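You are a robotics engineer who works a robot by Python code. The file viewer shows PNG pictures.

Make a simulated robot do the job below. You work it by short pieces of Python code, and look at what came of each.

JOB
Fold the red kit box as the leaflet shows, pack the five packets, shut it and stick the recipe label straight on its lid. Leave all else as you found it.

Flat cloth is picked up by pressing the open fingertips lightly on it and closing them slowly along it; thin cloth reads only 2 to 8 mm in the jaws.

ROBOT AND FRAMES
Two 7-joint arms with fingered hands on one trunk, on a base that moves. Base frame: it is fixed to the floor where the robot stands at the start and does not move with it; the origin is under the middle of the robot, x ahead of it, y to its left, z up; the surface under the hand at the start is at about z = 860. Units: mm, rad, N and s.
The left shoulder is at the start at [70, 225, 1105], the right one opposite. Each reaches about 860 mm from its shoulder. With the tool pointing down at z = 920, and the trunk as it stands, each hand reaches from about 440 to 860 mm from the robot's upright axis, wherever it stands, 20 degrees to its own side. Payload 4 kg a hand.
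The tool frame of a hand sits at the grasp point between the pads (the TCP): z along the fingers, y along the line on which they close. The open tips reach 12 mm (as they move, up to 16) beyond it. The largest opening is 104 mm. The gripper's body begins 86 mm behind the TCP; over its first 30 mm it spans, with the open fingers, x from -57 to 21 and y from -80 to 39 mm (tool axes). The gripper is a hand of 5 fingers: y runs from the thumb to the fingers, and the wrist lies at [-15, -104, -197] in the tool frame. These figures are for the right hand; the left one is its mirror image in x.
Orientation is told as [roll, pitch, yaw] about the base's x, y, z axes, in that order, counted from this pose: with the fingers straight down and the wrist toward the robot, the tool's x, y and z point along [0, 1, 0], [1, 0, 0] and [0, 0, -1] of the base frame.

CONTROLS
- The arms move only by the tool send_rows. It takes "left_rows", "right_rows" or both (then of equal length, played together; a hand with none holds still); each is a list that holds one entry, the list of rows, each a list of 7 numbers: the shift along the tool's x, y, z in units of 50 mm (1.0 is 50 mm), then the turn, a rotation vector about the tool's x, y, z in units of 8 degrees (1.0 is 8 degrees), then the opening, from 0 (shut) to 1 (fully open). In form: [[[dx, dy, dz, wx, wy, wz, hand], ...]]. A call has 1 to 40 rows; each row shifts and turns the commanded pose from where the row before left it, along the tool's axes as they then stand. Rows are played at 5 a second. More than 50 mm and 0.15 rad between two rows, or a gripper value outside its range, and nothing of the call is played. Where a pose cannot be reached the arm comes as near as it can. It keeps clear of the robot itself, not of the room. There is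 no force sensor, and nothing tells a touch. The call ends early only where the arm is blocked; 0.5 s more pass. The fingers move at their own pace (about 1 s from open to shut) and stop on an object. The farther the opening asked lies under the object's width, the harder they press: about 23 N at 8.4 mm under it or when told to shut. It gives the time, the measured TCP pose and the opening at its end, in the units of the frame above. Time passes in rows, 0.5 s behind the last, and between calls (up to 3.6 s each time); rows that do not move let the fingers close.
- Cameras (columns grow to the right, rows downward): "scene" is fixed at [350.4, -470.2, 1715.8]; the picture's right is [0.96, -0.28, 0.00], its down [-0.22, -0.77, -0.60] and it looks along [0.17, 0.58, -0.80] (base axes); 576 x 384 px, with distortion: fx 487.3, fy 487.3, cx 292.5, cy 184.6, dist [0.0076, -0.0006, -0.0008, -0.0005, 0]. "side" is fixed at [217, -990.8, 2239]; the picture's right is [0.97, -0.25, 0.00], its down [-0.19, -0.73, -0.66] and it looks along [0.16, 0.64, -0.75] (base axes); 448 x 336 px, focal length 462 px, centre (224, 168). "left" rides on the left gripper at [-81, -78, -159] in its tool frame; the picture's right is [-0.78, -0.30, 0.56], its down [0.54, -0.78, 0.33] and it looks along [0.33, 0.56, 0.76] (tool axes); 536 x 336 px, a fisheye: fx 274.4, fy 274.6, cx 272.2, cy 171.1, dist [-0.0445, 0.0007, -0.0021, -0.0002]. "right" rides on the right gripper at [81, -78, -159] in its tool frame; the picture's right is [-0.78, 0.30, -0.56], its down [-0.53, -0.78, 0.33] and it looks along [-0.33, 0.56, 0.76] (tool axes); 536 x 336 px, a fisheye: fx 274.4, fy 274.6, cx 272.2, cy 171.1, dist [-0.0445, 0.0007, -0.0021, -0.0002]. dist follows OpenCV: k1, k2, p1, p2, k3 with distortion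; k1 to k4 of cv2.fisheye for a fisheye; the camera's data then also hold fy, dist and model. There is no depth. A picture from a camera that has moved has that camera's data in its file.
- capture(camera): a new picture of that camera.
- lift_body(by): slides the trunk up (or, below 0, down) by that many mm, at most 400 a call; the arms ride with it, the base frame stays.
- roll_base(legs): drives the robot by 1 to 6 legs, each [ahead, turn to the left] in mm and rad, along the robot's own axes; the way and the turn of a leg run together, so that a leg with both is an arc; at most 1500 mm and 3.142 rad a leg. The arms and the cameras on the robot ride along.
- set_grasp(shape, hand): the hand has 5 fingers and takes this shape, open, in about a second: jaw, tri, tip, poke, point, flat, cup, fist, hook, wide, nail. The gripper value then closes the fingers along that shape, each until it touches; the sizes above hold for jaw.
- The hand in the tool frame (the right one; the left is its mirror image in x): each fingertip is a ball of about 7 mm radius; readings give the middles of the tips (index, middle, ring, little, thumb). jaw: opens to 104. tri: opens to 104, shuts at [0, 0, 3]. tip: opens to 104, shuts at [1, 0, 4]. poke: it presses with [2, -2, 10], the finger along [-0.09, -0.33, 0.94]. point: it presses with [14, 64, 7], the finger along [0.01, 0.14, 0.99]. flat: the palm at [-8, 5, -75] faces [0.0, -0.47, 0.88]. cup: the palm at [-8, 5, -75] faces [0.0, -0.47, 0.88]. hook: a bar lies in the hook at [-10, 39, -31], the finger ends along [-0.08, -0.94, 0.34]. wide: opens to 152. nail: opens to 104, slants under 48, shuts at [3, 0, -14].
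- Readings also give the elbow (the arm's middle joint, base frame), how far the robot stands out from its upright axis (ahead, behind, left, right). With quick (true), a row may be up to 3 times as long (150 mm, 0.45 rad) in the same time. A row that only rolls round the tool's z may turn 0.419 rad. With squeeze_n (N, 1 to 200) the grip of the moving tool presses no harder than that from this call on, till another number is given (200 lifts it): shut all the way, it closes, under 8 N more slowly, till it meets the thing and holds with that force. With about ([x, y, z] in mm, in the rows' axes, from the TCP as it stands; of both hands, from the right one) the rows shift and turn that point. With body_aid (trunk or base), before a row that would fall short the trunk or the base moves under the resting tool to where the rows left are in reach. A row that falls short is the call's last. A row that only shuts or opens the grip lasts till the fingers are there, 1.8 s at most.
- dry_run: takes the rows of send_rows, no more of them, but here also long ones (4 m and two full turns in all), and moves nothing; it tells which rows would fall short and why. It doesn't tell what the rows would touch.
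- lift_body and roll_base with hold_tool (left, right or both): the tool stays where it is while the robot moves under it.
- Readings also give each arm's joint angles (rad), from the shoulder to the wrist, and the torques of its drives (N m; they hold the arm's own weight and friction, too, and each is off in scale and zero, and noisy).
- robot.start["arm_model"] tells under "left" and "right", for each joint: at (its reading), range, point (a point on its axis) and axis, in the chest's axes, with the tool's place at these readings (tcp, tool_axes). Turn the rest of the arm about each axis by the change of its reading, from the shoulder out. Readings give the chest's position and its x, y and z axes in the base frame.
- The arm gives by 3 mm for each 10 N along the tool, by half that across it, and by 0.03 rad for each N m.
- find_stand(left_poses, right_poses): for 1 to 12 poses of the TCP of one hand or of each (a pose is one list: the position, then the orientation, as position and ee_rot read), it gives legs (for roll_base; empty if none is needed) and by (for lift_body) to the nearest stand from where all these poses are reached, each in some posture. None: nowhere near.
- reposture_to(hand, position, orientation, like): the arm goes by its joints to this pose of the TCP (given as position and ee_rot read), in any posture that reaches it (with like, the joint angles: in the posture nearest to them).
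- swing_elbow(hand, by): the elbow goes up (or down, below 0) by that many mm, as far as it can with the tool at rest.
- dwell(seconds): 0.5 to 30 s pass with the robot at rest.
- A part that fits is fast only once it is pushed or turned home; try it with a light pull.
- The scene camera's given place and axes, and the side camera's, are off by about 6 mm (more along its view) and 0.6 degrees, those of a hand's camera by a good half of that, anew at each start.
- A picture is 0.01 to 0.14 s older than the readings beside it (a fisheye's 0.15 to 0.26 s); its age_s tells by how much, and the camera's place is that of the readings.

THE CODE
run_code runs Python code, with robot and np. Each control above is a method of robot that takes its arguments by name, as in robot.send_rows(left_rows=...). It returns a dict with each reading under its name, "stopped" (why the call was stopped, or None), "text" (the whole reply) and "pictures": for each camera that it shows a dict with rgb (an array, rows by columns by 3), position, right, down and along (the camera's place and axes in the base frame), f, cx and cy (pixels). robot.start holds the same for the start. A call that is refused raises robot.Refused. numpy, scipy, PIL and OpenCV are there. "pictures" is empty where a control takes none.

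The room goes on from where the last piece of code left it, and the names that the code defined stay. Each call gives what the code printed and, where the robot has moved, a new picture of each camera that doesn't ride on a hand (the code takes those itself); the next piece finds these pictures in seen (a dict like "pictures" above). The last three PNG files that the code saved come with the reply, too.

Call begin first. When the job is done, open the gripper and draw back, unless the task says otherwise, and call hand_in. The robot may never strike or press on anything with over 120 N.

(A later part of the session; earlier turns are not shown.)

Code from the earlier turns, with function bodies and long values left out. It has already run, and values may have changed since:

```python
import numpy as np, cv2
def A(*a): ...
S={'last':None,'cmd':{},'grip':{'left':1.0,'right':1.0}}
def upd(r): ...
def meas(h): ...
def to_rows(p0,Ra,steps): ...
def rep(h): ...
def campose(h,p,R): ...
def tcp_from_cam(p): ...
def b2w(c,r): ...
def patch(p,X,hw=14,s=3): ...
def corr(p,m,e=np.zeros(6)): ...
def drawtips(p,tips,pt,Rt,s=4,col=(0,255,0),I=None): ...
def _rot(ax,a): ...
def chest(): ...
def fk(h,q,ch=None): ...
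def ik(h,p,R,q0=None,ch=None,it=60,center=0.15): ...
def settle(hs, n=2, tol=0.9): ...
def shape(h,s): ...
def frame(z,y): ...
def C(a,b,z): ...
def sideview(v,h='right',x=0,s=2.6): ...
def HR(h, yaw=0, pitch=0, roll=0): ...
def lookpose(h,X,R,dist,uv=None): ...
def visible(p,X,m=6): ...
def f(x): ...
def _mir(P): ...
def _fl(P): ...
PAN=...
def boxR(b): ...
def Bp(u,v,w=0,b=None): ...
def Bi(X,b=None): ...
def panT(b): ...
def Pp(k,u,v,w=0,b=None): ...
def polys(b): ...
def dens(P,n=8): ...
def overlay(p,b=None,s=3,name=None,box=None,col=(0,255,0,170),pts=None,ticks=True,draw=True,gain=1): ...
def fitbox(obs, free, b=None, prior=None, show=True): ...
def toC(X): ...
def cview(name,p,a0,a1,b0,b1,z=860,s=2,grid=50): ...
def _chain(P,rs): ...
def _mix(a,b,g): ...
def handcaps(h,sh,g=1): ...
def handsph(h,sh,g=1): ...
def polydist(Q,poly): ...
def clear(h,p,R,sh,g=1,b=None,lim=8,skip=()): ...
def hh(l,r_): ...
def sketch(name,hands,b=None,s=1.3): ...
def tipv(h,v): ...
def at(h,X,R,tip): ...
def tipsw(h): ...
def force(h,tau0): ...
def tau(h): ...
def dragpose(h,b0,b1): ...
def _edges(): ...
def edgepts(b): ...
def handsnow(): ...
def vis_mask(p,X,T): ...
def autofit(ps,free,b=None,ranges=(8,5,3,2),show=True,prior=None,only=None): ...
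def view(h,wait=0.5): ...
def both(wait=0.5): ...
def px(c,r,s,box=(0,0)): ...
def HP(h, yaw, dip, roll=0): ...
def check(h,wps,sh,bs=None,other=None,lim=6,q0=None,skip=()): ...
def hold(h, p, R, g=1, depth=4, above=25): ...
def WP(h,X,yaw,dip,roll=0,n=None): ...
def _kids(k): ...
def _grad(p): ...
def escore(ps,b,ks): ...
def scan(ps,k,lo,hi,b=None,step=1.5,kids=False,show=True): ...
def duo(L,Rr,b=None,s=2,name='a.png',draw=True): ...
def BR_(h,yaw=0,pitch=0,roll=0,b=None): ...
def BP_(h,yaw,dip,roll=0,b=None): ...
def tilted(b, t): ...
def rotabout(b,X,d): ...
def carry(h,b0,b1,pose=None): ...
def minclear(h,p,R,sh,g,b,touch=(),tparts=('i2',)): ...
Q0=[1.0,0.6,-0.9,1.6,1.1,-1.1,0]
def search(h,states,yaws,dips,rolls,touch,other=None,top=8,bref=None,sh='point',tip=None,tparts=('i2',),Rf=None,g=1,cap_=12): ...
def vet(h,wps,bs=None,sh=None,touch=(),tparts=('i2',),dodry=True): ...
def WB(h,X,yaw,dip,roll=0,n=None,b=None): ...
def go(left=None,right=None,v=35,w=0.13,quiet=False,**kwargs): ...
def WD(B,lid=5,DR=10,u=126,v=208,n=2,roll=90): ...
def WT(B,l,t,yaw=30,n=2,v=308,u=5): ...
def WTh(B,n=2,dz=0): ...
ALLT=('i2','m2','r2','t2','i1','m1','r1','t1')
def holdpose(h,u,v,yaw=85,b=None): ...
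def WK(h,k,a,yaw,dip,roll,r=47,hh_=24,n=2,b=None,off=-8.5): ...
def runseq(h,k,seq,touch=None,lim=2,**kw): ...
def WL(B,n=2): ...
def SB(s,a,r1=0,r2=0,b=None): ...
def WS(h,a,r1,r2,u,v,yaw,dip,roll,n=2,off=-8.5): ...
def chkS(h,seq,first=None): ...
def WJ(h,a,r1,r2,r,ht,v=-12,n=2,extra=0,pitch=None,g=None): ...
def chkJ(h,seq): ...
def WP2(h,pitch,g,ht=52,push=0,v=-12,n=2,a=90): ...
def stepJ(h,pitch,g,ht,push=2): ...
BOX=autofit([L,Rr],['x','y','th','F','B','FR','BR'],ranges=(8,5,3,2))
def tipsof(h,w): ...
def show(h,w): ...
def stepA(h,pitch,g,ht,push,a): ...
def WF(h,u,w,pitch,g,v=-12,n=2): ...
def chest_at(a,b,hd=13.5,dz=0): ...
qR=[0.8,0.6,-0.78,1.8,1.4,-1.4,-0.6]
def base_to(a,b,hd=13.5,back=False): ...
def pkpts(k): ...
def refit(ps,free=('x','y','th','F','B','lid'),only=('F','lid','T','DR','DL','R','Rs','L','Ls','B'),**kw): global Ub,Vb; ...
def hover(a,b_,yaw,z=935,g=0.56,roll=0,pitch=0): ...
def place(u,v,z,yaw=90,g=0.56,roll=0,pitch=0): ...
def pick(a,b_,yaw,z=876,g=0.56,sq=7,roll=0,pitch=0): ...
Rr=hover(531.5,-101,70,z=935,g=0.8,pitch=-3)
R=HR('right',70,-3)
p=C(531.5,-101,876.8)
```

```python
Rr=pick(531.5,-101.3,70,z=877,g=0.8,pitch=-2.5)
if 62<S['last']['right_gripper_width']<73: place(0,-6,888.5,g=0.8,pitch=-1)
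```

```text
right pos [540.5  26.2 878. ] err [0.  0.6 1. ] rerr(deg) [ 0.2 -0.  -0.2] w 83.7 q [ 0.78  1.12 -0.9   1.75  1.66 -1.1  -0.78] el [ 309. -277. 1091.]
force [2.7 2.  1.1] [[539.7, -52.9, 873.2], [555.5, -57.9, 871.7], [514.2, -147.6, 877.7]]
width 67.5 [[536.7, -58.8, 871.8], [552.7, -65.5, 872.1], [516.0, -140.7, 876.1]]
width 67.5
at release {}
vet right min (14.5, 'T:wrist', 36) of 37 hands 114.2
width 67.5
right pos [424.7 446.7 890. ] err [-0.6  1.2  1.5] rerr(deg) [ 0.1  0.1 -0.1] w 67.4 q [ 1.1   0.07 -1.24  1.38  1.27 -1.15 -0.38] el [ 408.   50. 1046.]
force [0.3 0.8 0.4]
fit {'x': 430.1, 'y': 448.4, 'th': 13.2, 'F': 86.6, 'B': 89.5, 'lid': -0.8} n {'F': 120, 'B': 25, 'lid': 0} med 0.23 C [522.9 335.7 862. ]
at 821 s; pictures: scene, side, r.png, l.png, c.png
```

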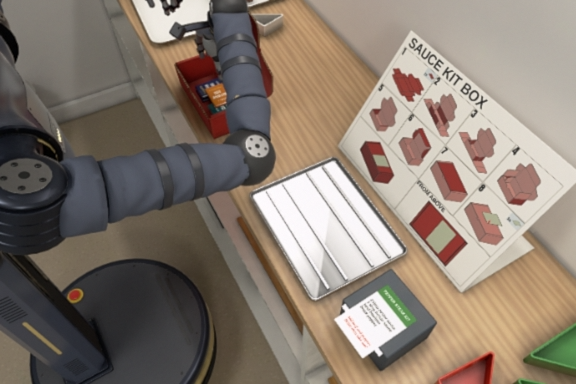

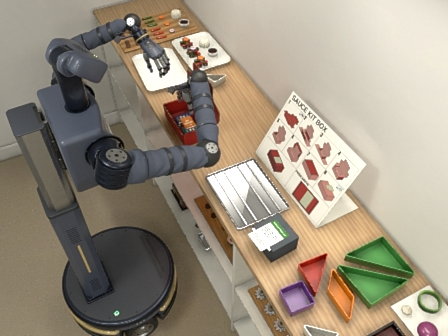

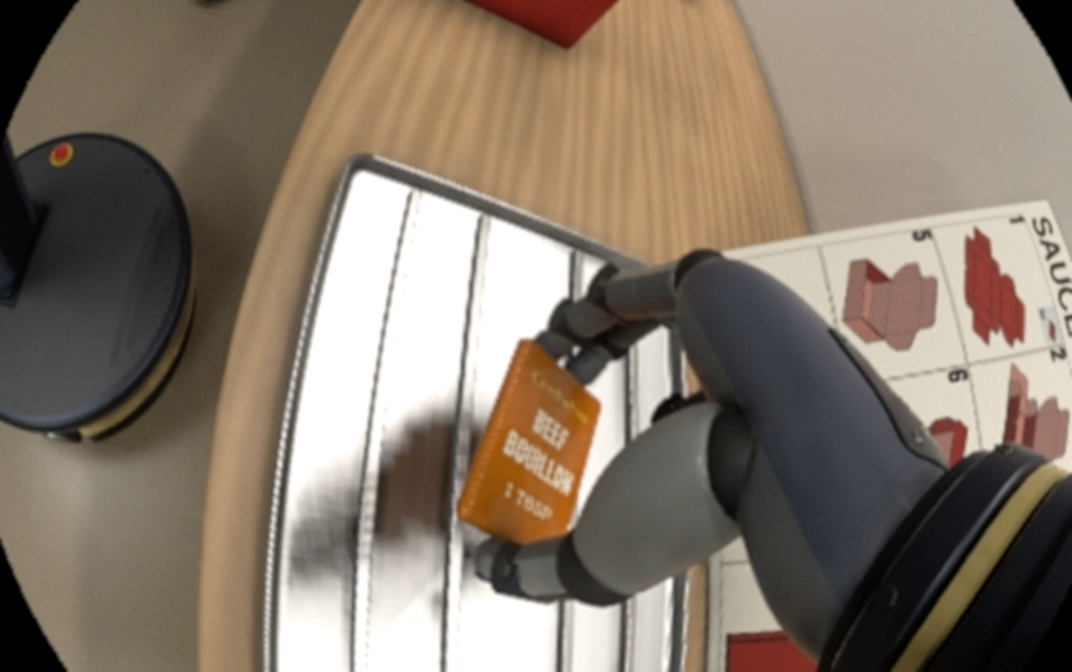

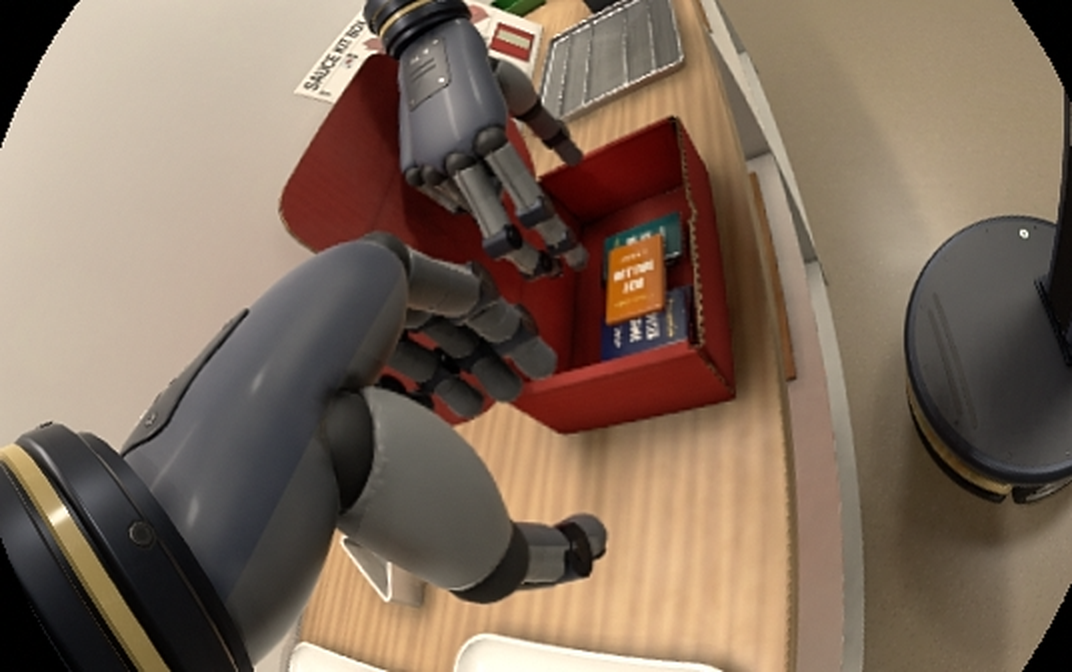

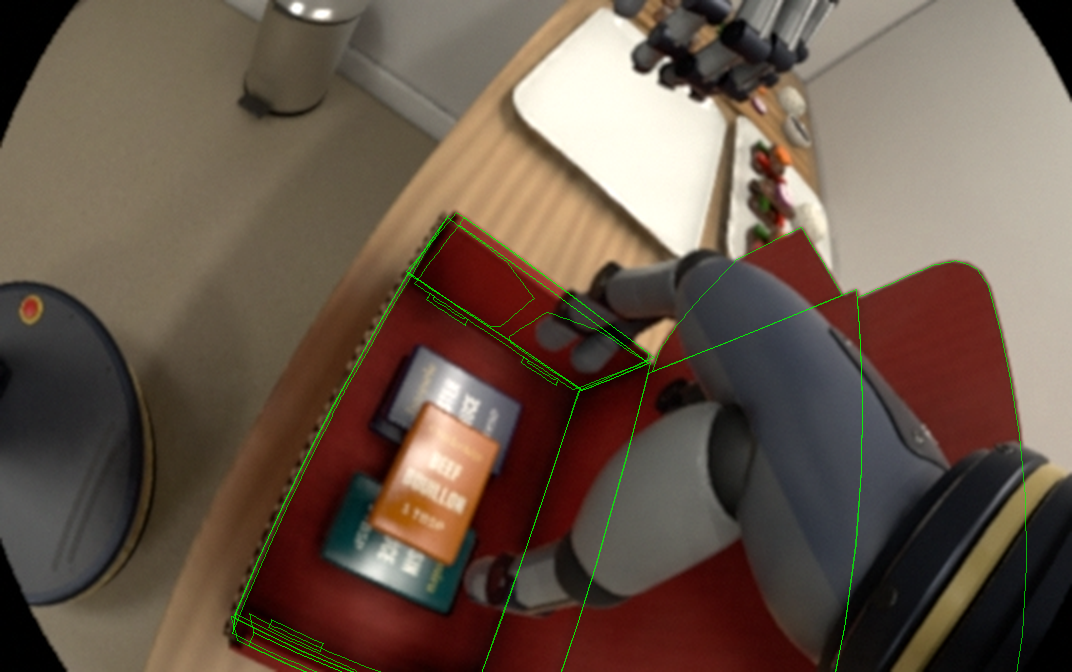

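```python
BOX.update(DR=0,DL=0,T=0)
print(ALLT, Q0)
def widepose(h,u=0,v=-14,yaw=88):
    R=BR_(h,yaw,0); return Bp(u,v,0),R
for g in (0.85,0.92,1):
    p,R=widepose('left'); p[2]=862+7-10
    print(g,clear('left',p,R,'wide',g,dict(BOX,DR=115),20))
def DW(s,th,d=47,vv=200,b=None):
    sg=1 if s=='DR' else -1; bb=dict(BOX if b is None else b,**{s:th}); return bb,Pp(s,sg*(98+d),vv,-8.5,bb)
Q0=qR; PT=A(14.2,62.9,0)
for ths in [(-12,0,20),(30,60),(75,100,116)]:
    print(ths); search('right',[DW('DR',t) for t in ths],range(50,131,10),(10,25,40,55),(-20,0,20),('DR',),other=(p,R,'wide',1),top=4)
```

```text
('i2', 'm2', 'r2', 't2', 'i1', 'm1', 'r1', 't1') [1.0, 0.6, -0.9, 1.6, 1.1, -1.1, 0]
0.85 {'base': (-6.4, 'i2'), 'counter': (-3.6, 'i2')}
0.92 {'base': (-3.3, 'i2'), 'Ri': (16.8, 'm1'), 'Li': (19.6, 't2'), 'counter': (-0.5, 'i2')}
1 {'base': (-0.0, 't2'), 'FR': (16.0, 'm2'), 'FL': (17.5, 't2'), 'BR': (15.4, 'm2'), 'R': (17.9, 'm2'), 'Ri': (11.9, 'm2'), 'Li': (14.6, 't2'), 'counter': (2.8, 't2')}
(-12, 0, 20)
yaw 120 dip 40 roll 20 clear 9.7 DR:i1 ikm 0.26 [ 1.16  0.26 -0.84  0.83  1.93 -1.68 -1.17] elz 1074
yaw 110 dip 25 roll 20 clear 9.1 DR:i1 ikm 0.39 [ 0.92  0.31 -0.62  0.98  1.98 -1.56 -1.11] elz 1012
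yaw 130 dip 55 roll 20 clear 9.0 DR:i1 ikm 0.18 [ 1.34  0.18 -1.04  0.73  1.86 -1.76 -1.28] elz 1127
yaw 120 dip 55 roll 20 clear 8.6 DR:i1 ikm 0.34 [ 1.26  0.31 -0.98  1.    1.83 -1.63 -1.04] elz 1102
(30, 60)
yaw 110 dip 10 roll 20 clear 15.9 DR:i1 ikm 0.39 [ 0.75  0.24 -0.49  1.01  2.07 -1.56 -1.16] elz 967
yaw 100 dip 10 roll 20 clear 14.8 DR:i1 ikm 0.59 [ 0.6   0.29 -0.41  1.27  2.01 -1.36 -1.06] elz 937
yaw 120 dip 25 roll 20 clear 14.7 DR:i1 ikm 0.26 [ 0.99  0.24 -0.71  0.88  2.03 -1.67 -1.18] elz 1027
yaw 110 dip 25 roll 20 clear 14.2 DR:i1 ikm 0.46 [ 0.84  0.34 -0.62  1.17  1.97 -1.49 -1.02] elz 993
(75, 100, 116)
yaw 70 dip 10 roll 20 clear 16.5 DR:i1 ikm 0.66 [ 0.25  0.36 -0.5   1.85  1.57 -0.61 -0.68] elz 893
yaw 80 dip 10 roll 0 clear 16.1 DR:i1 ikm 0.7 [ 0.4   0.29 -0.43  1.62  1.81 -0.95 -1.22] elz 905
yaw 90 dip 10 roll -20 clear 16.0 DR:i1 ikm 0.63 [ 0.59  0.23 -0.44  1.35  1.93 -1.24 -1.66] elz 933
yaw 80 dip 10 roll 20 clear 15.8 DR:i1 ikm 0.71 [ 0.34  0.31 -0.44  1.7   1.75 -0.86 -0.84] elz 898
at 821 s; pictures: none, as the robot has not moved
```

```python
def WD(h,th,yaw,dip,roll,d=47,vv=200,n=2):
    s='DR' if h=='right' else 'DL'; b,X=DW(s,th,d,vv); return WB(h,X,yaw,dip,roll,n,BOX)
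seqD=[(-16,112,25,20),(0,112,25,20),(20,110,25,20),(40,106,25,20),(60,100,25,15),(80,94,25,10),(98,88,25,5),(113,84,25,0)]
w=[(C(500,90,1000),HR('right',85,10),0.8)]
print(vet('right',w)); go(right=w); shape('right','point'); PT=np.array(S['last']['right_fingertips'][0]); print(PT)
shape('left','wide'); pw,Rw=widepose('left')
wl=[(pw+A(0,0,125),Rw,0.96)]
if vet('left',wl)>5: go(left=wl)
upd(robot.dwell(seconds=0.5)); print(S['last']['left_fingertips'],S['last']['left_gripper_width'])
q=None
for a in seqD:
    w=WD('right',*a); c=minclear('right',w[0],w[1],'point',1,dict(BOX,DR=max(a[0],0)),('DR',)); q,ep,er,mg,pts=ik('right',w[0],w[1],q); print(a,round(c[0],1),c[1],round(ep),round(mg,2),toC(pts[3]).round(),hh((pw,Rw,'wide',1),(w[0],w[1],'point',1)))
L,Rr=both(0); refit([L,Rr]); overlay(L,s=2,name='l.png'); overlay(Rr,s=2,name='r.png',gain=1.3)
```

```text
vet right min (20.0, 'T:palm', 0) of 17 hands 118.0
20.0
right pos [ 465.1  204.3 1000.5] err [-0.1  0.1  0.5] rerr(deg) [-0.1  0.2  0. ] w 82.5 q [ 0.98  0.81 -0.86  1.95  1.68 -1.22 -0.52] el [ 378. -194. 1069.]
[14.2 64.3 -1.1]
vet left min (25.1, 'lid:l1', 13) of 14 hands 89.7
left pos [419.9 445.9 987. ] err [3.4 0.7 0. ] rerr(deg) [-0.1 -0.2 -0. ] w 145.7 q [ 0.9   0.73 -0.66  1.82  1.6  -1.58 -0.69] el [ 152.  664. 1049.]
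[[-6.7, 79.7, -11.0], [11.5, 80.0, -11.0], [26.9, 81.1, -14.1], [44.4, 75.4, -34.6], [0.0, -80.7, -12.0]] 145.7
(-16, 112, 25, 20) 19.8 leaflet:wrist 0 0.34 [ 407.  -97. 1051.] (113.4, 'r0', 'i2')
(0, 112, 25, 20) 10.8 DR:i1 0 0.37 [ 396. -113. 1035.] (109.4, 'r0', 'i2')
(20, 110, 25, 20) 13.2 DR:i1 0 0.44 [ 377. -135. 1013.] (102.5, 'r0', 'i2')
(40, 106, 25, 20) 14.6 DR:i1 0 0.55 [ 353. -153.  989.] (94.1, 'r0', 'i2')
(60, 100, 25, 15) 15.1 DR:i1 0 0.66 [ 330. -162.  969.] (84.9, 'r0', 'i2')
(80, 94, 25, 10) 15.1 DR:i1 0 0.77 [ 312. -164.  954.] (75.7, 'm0', 'i2')
(98, 88, 25, 5) 14.8 DR:i1 0 0.79 [ 299. -165.  944.] (67.8, 'm0', 'i2')
(113, 84, 25, 0) 14.2 DR:i1 0 0.79 [ 297. -163.  941.] (61.9, 'm0', 'i2')
fit {'x': 433.7, 'y': 446.9, 'th': 13.4, 'F': 84.1, 'B': 92.7, 'lid': -3.9} n {'F': 116, 'B': 15, 'lid': 0} med 0.26 C [526.  333.4 862. ]
at 828 s; pictures: scene, side, l.png, r.png
```

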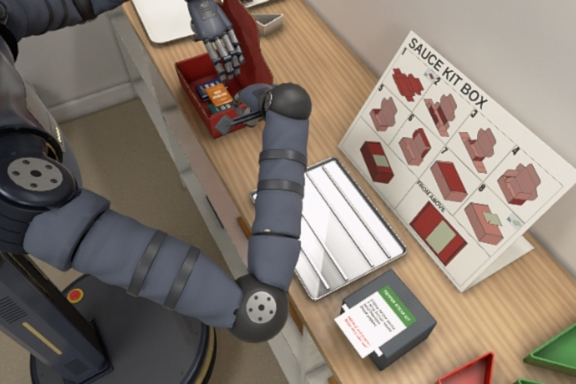

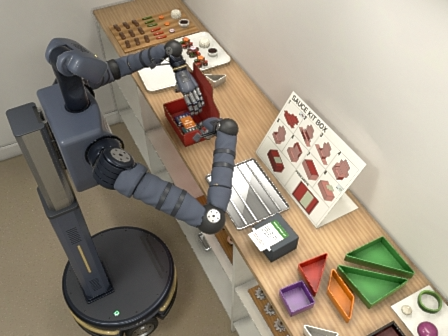

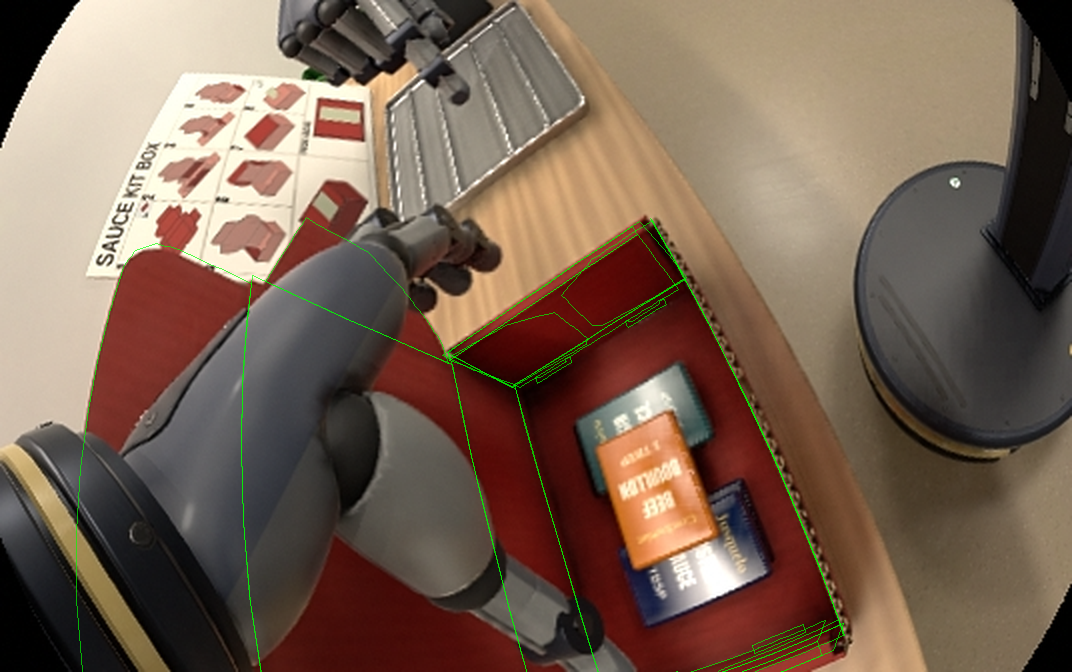

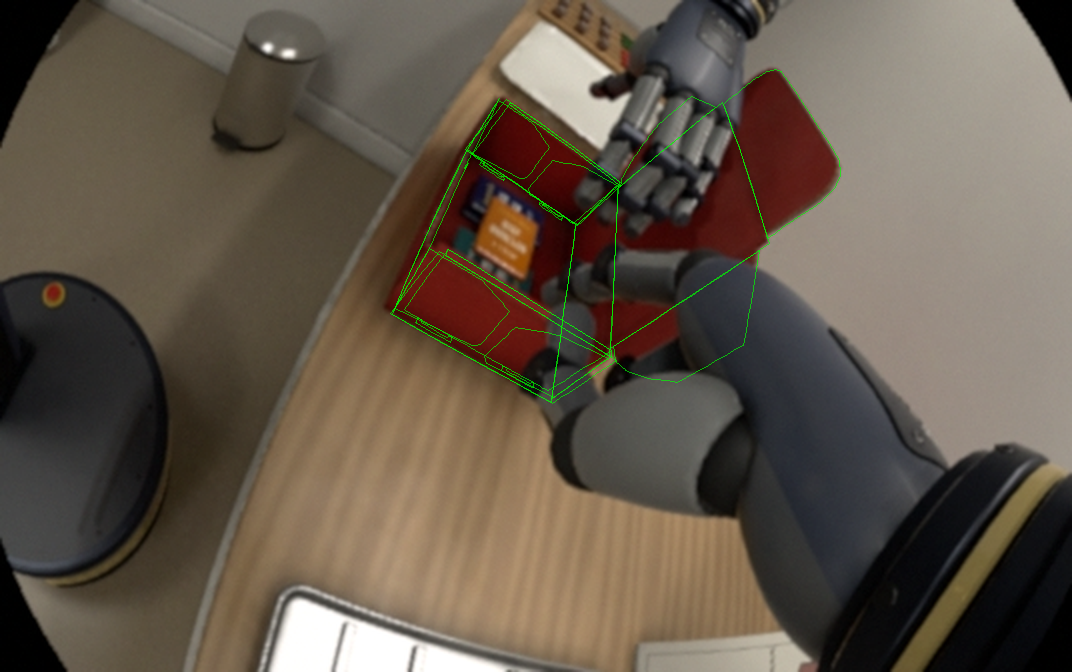

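```python
BOX.update(F=87,B=89,lid=-0.5); refit([L,Rr],('x','y','th'))
pw,Rw=widepose('left'); pw[2]=858
print(clear('left',pw,Rw,'wide',0.97,BOX,25))
go(left=(pw+A(0,0,40),Rw,0.96),quiet=True); settle('left')
hold('left',pw,Rw,0.96,depth=8,above=16)
print(Bi(tipsw('left')).round(1).tolist())
w0=WD('right',*seqD[0])
pre=[WB('right',Bp(215,20,140),100,25,20),WB('right',Bp(195,85,135),106,25,20),w0]
print(vet('right',pre))
L=view('left'); overlay(L,s=2,name='l.png')
```

```text
fit {'x': 430.4, 'y': 446.2, 'th': 13.2} n {} med 0.3 C [522.7 333.4 862. ]
{'base': (-2.2, 't2'), 'B': (23.5, 'l1'), 'FR': (18.1, 'm1'), 'FL': (19.4, 't2'), 'BR': (17.7, 'm1'), 'R': (19.8, 'm1'), 'Rs': (24.7, 'm0'), 'Ri': (13.8, 'm1'), 'L': (22.5, 't2'), 'Li': (16.5, 't2'), 'counter': (0.6, 't2')}
left pos [416.5 443.2 857.2] err [-0.3  0.2  7.2] rerr(deg) [-0.6 -0.8  0.1] w 146.7 q [ 0.65  0.72 -0.72  1.74  1.46 -1.36 -0.9 ] el [114. 655. 998.]
force [ 1.9  2.1 11.5]
[[79.5, -18.1, 7.2], [78.5, -1.5, 8.2], [79.6, 15.5, 10.7], [73.0, 32.5, 31.3], [-82.7, -17.4, 8.2]]
vet right min (13.3, 'DR:i2', 12) of 13 hands 123.3
13.3
at 834 s; pictures: scene, side, l.png
```

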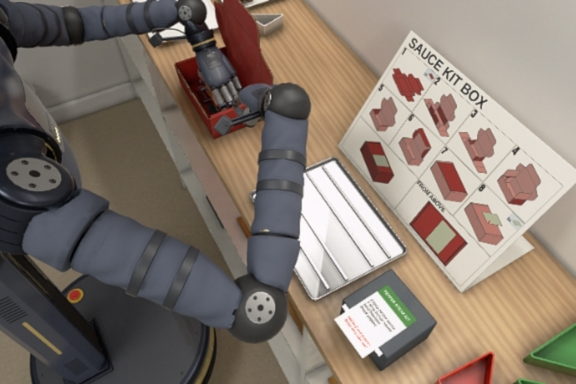

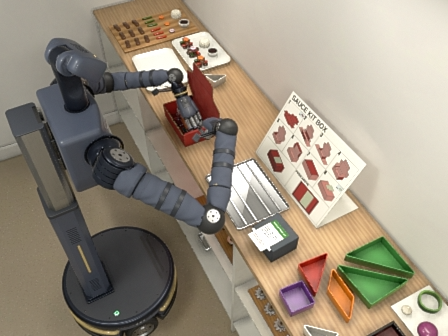

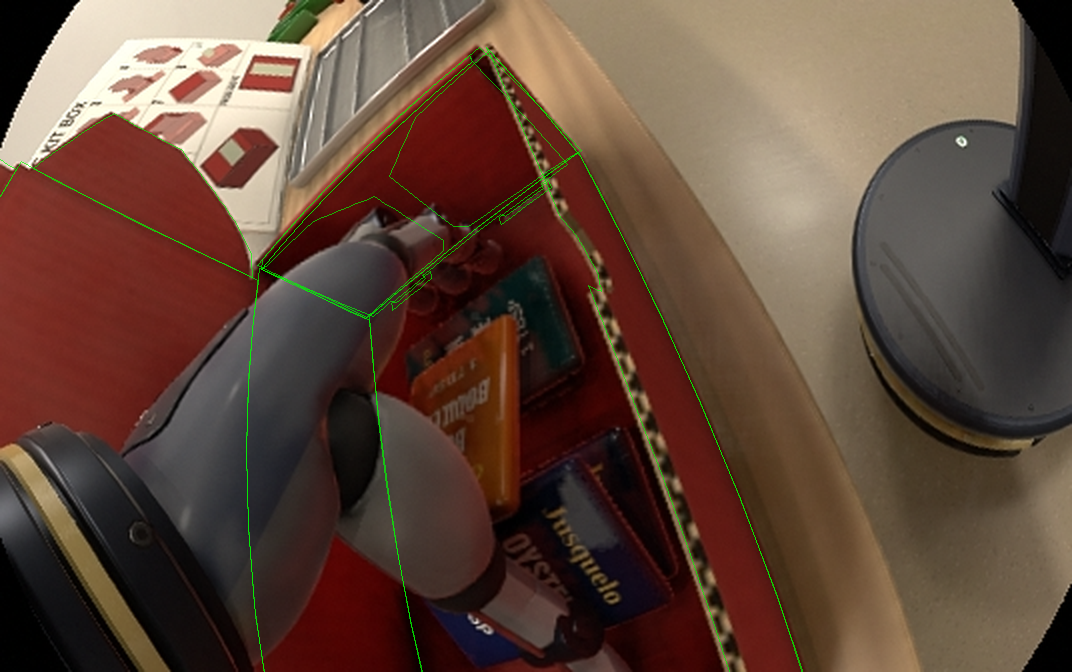

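```python
p,R=S['cmd']['left']; t0=tau('left'); go(left=(p-A(0,0,4),R,0.96,2)); print(force('left',t0).round(1))
go(right=pre); settle('right'); tR=tau('right')
go(right=[WD('right',*a) for a in seqD[1:5]])
L,Rr=both(); b=autofit([L,Rr],['DR','lid'],dict(BOX,DR=58),only=['DR','lid','T','DL'],ranges=(14,8,5,3,2)); overlay(L,b,s=2,name='l.png'); overlay(Rr,b,s=2,name='r.png',gain=1.3)
```

```text
left pos [416.7 442.9 857.3] err [-0.1 -0.1 11.3] rerr(deg) [-0.9 -1.1  0.1] w 145.5 q [ 0.65  0.72 -0.72  1.74  1.46 -1.36 -0.91] el [ 111.  654. 1000.]
[-1.2  1.3  7.3]
right pos [570.6 289.4 954.5] err [-4.   3.9  2.6] rerr(deg) [ 0.   0.2 -0. ] w 0.0 q [ 1.1   0.23 -0.8   0.64  2.11 -1.62 -1.28] el [ 420.   -9. 1059.]
right pos [514.6 280.6 951.5] err [ 3.7 -1.4 -1.6] rerr(deg) [ 0.   0.2 -0.3] w 95.9 q [ 0.82  0.5  -0.77  1.34  2.09 -1.21 -1.05] el [ 375. -110. 1000.]
fit {'DR': 58.9, 'lid': 4.8} n {'DR': 31, 'lid': 0} med 0.48 C [522.7 333.4 862. ]
at 842 s; pictures: scene, side, l.png, r.png
```

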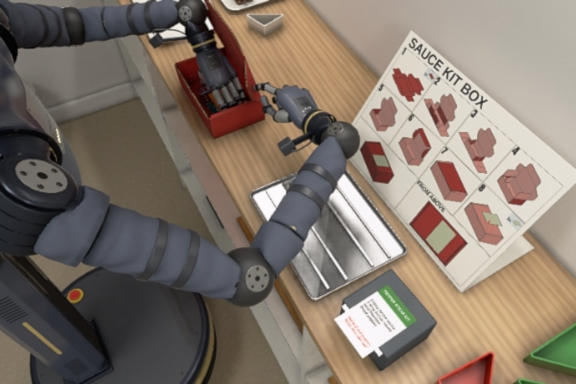

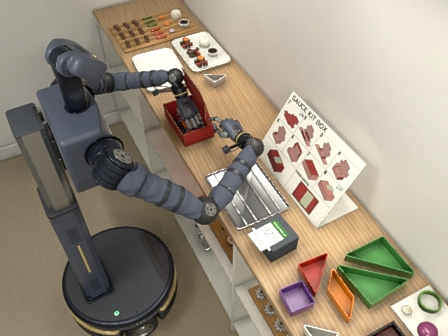

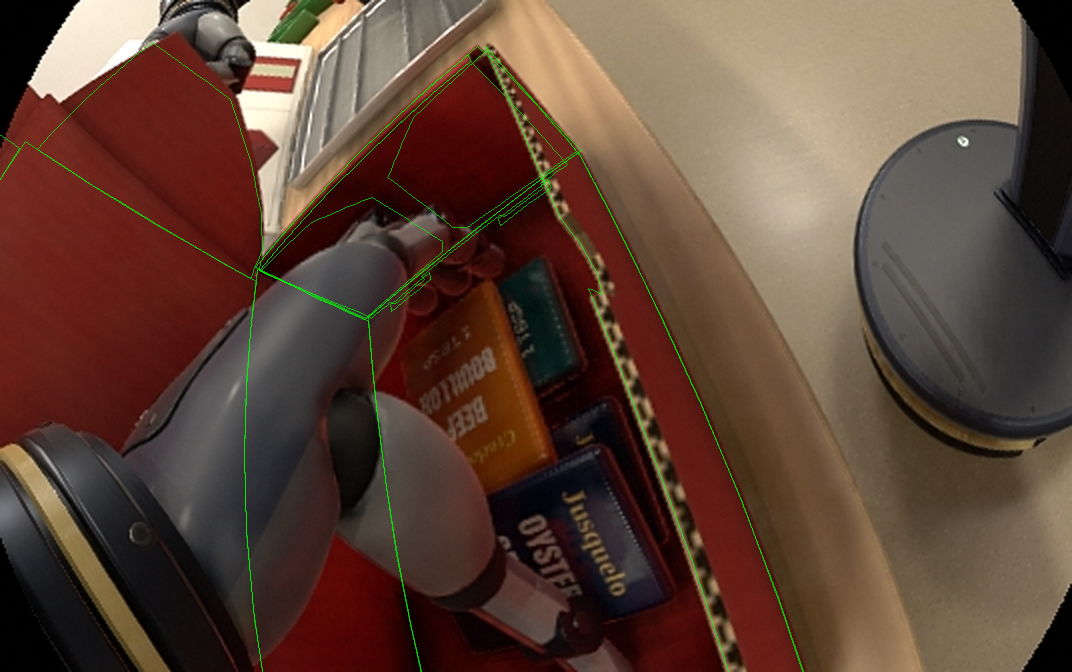

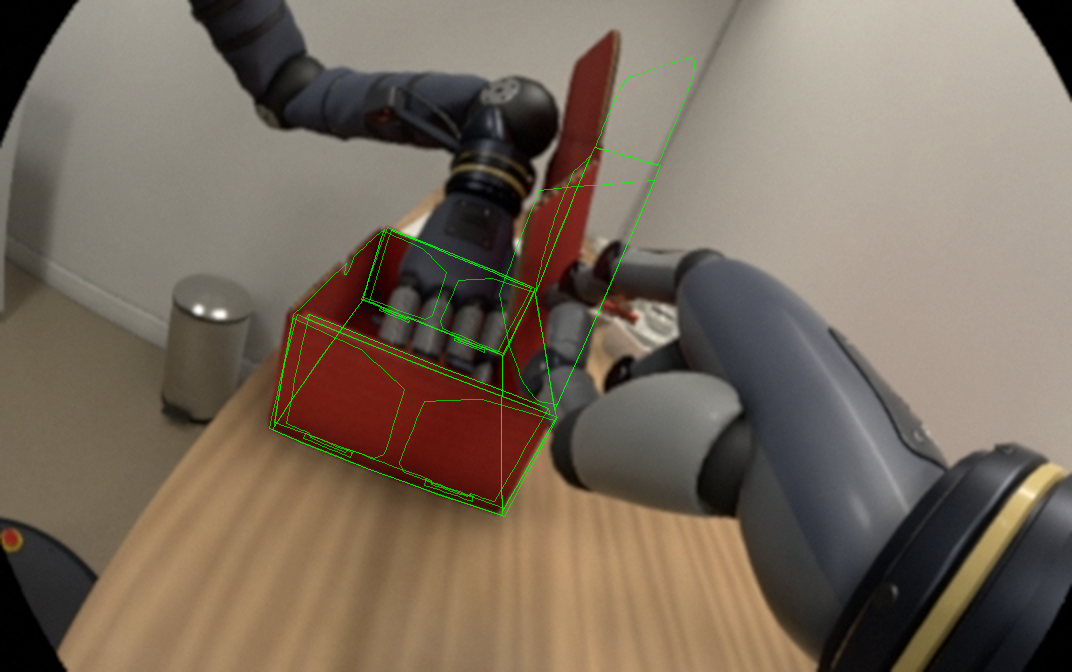

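```python
Sc=view('scene',0)
b=dict(BOX,lid=15,DR=45); b=autofit([L,Rr,Sc],['DR','lid','B'],b,only=['DR','lid','T','DL'],ranges=(10,6,4,3,2),prior={'B':2}); overlay(L,b,s=2,name='l.png'); overlay(Rr,b,s=2,name='r.png',gain=1.3)
print(force('right',tR).round(1), Bi(tipsw('right'))[0], (tipsw('right')[0]-panT(b)['DR'][0])@panT(b)['DR'][1])
print(Bi(np.array([Pp('DR',u,v,0,b) for u,v in PAN['DR'][3]])).round(1))
```

```text
fit {'DR': 34.1, 'lid': 14.7, 'B': 90.6} n {'DR': 56, 'lid': 0, 'B': 0} med 0.17 C [522.7 333.4 862. ]
[4.7 2.8 1.1] [133.271  37.744 129.602] [133.437 201.927 -10.578]
[[ 98.   65.5  70.4]
 [109.6  57.2  70.7]
 [120.4  47.5  78.4]
 [132.8  34.9  92.6]
 [146.   19.7 114.4]
 [146.    7.8 157.8]
 [ 98.   33.7 186.6]]
at 842 s; pictures: l.png, r.png
```

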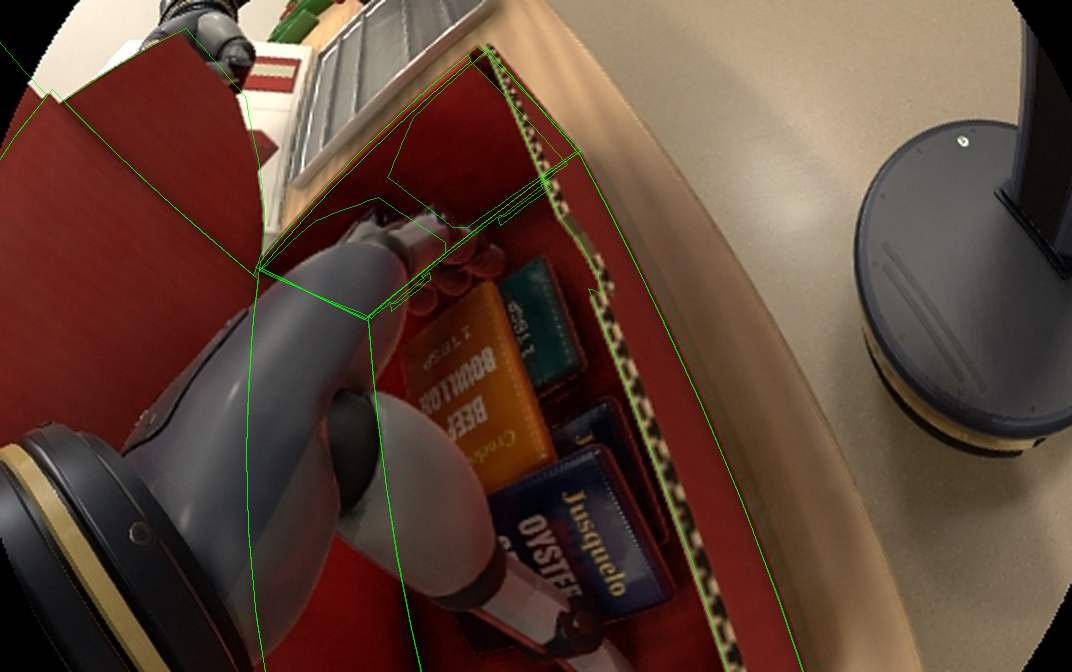

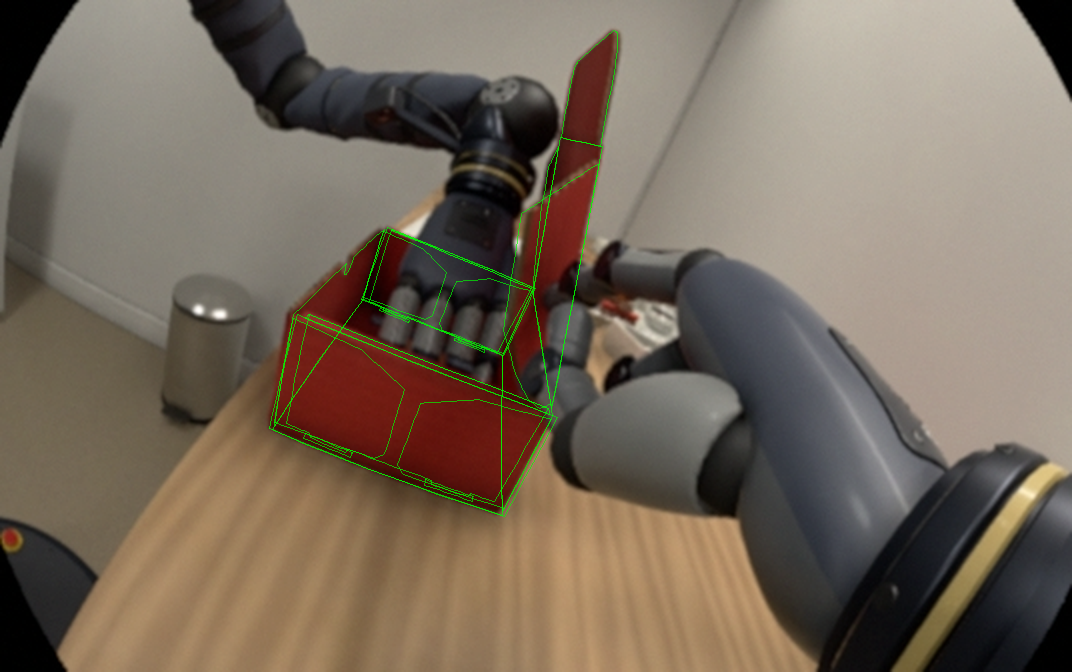

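```python
def WD(h,th,lid,yaw,dip,roll,d=47,vv=203,n=2):
    s='DR' if h=='right' else 'DL'; b,X=DW(s,th,d,vv,dict(BOX,lid=lid,B=90)); return WB(h,X,yaw,dip,roll,n,BOX)
sq=[(18,11,106,25,20),(34,14,104,25,20),(50,14,100,25,15),(66,13,96,25,12),(80,12,92,25,10),(92,10,88,25,5)]
for a in sq+[(113,8,84,25,0)]:
    w=WD('right',*a); c=minclear('right',w[0],w[1],'point',1,dict(BOX,DR=a[0],lid=a[1]),('DR',)); print(a,round(c[0],1),c[1],hh((*meas('left'),'wide',1),(w[0],w[1],'point',1)),clear('left',*meas('left'),'wide',1,dict(BOX,DR=a[0],lid=a[1],B=90),8,('base','counter')))
go(right=[WD('right',*a) for a in sq])
L,Rr=both(); Sc=view('scene',0); b=autofit([L,Rr,Sc],['DR','lid'],dict(BOX,DR=90,lid=10,B=90),only=['DR','lid','T','DL'],ranges=(14,8,5,3,2)); overlay(L,b,s=2,name='l.png'); overlay(Rr,b,s=2,name='r.png',gain=1.3)
print((tipsw('right')[0]-panT(b)['DR'][0])@panT(b)['DR'][1])
```

```text
(18, 11, 106, 25, 20) 11.7 DR:i1 (100.2, 'r0', 'i2') {'lid': (0.2, 'wrist'), 'DL': (0.7, 'wrist'), 'T': (1.0, 'wrist')}
(34, 14, 104, 25, 20) 13.6 DR:i1 (91.3, 'm0', 'i2') {'lid': (-6.5, 'wrist'), 'DL': (-5.7, 'wrist'), 'T': (-5.7, 'wrist')}
(50, 14, 100, 25, 15) 14.4 DR:i1 (82.2, 'm0', 'i2') {'lid': (-6.5, 'wrist'), 'DL': (-5.7, 'wrist'), 'T': (-5.7, 'wrist')}
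(66, 13, 96, 25, 12) 14.9 DR:i1 (74.1, 'm0', 'i2') {'lid': (-4.3, 'wrist'), 'DL': (-3.6, 'wrist'), 'T': (-3.5, 'wrist')}
(80, 12, 92, 25, 10) 15.0 DR:i1 (68.0, 'm0', 'i2') {'lid': (-2.0, 'wrist'), 'DL': (-1.5, 'wrist'), 'T': (-1.2, 'wrist')}
(92, 10, 88, 25, 5) 15.0 DR:i1 (64.4, 'm0', 'i2') {'lid': (2.5, 'wrist'), 'DL': (2.8, 'wrist'), 'T': (3.3, 'wrist')}
(113, 8, 84, 25, 0) 14.6 DR:i1 (58.0, 'm0', 'i2') {'lid': (7.0, 'wrist'), 'DL': (7.1, 'wrist'), 'T': (7.8, 'wrist')}
right pos [483.  298.8 943.4] err [ 1.7 -0.3 -3.1] rerr(deg) [0.1 0.3 0.4] w 95.9 q [ 0.69  0.58 -0.78  1.63  1.95 -0.92 -1.02] el [ 348. -140.  982.]
fit {'DR': 86.9, 'lid': 6.5} n {'DR': 77, 'lid': 0} med 0.25 C [522.7 333.4 862. ]
[149.451 192.362  -6.656]
at 845 s; pictures: scene, side, l.png, r.png
```

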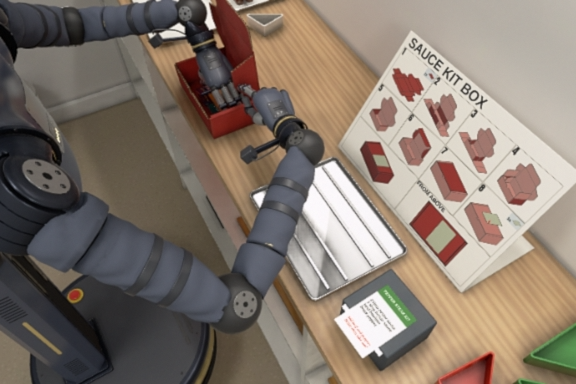

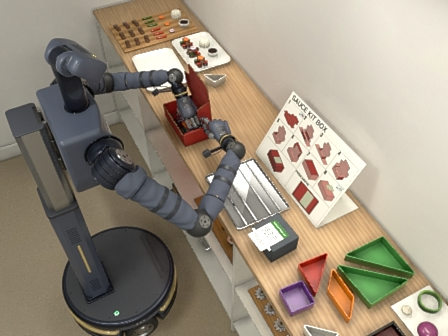

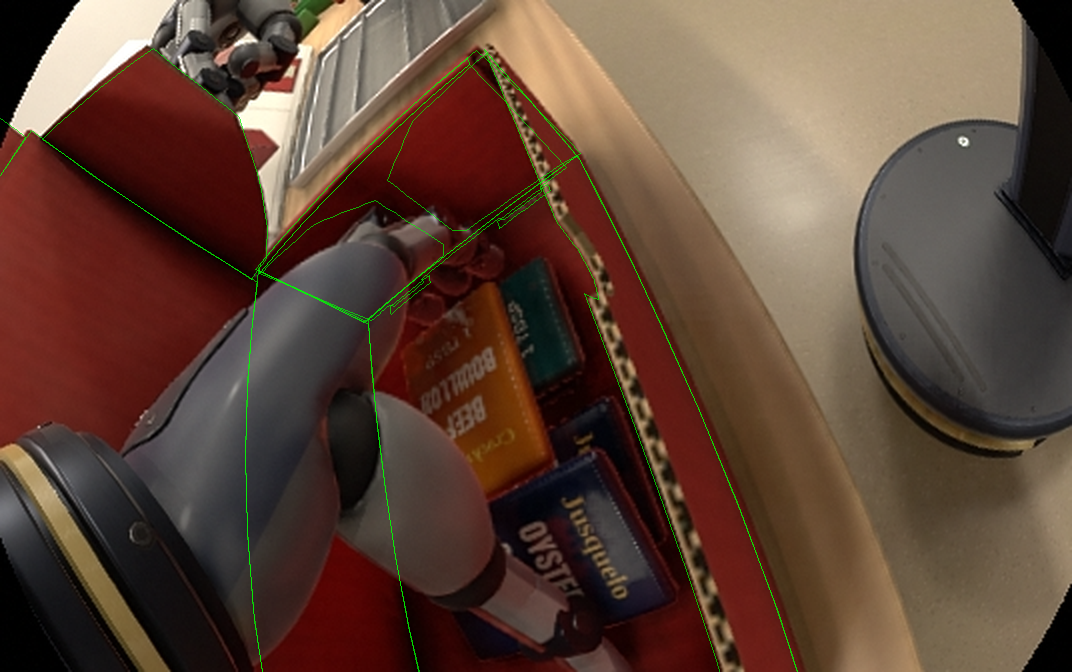

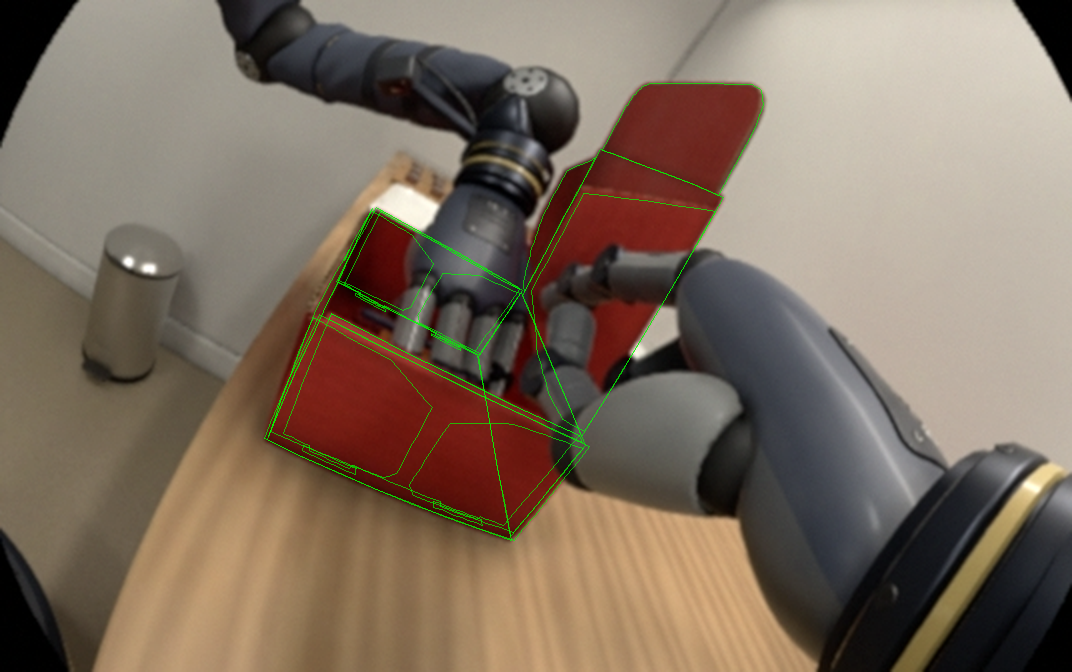

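```python
go(right=[WD('right',102,6,86,25,2,48,198),WD('right',115,5,84,25,0,47,198)])
L,Rr=both(); Sc=view('scene',0); b=autofit([L,Rr,Sc],['DR','lid'],dict(BOX,DR=112,lid=4,B=90),only=['DR','lid','T','DL'],ranges=(10,6,4,3,2)); overlay(L,b,s=2,name='c.png')
print((tipsw('right')[0]-panT(b)['DR'][0])@panT(b)['DR'][1])
go(right=[WD('right',95,5,84,25,0,47,198),WD('right',75,5,84,25,0,47,198),WB('right',Bp(165,10,140),84,25,0)])
L,Rr=both(); Sc=view('scene',0); b=autofit([L,Rr,Sc],['DR','lid','x','y','th'],dict(BOX,DR=80,lid=4,B=90),only=['DR','lid','T','DL','F','R','Rs'],ranges=(14,8,5,3,2)); overlay(L,b,s=2,name='l.png'); overlay(Rr,b,s=2,name='r.png',gain=1.3)
```

```text
right pos [487.9 319.6 946.7] err [ 2.5  0.5 -0.7] rerr(deg) [0.4 0.1 0.3] w 0.1 q [ 0.69  0.55 -0.79  1.65  1.87 -0.84 -1.03] el [ 350. -127.  976.]
fit {'DR': 114.7, 'lid': 3.1} n {'DR': 62, 'lid': 0} med 0.24 C [522.7 333.4 862. ]
[144.481 194.913  -9.298]
right pos [499.9 240.3 960.7] err [ 1.7 -0.5  0. ] rerr(deg) [0.4 0.  0. ] w 96.0 q [ 0.62  0.7  -0.65  1.71  2.   -0.96 -1.1 ] el [ 330. -180.  991.]
fit {'DR': 78.4, 'lid': 2.3, 'x': 429.3, 'y': 448.0, 'th': 13.0} n {'DR': 97, 'lid': 0} med 0.26 C [522.  335.4 862. ]
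at 849 s; pictures: scene, side, c.png, l.png, r.png
```

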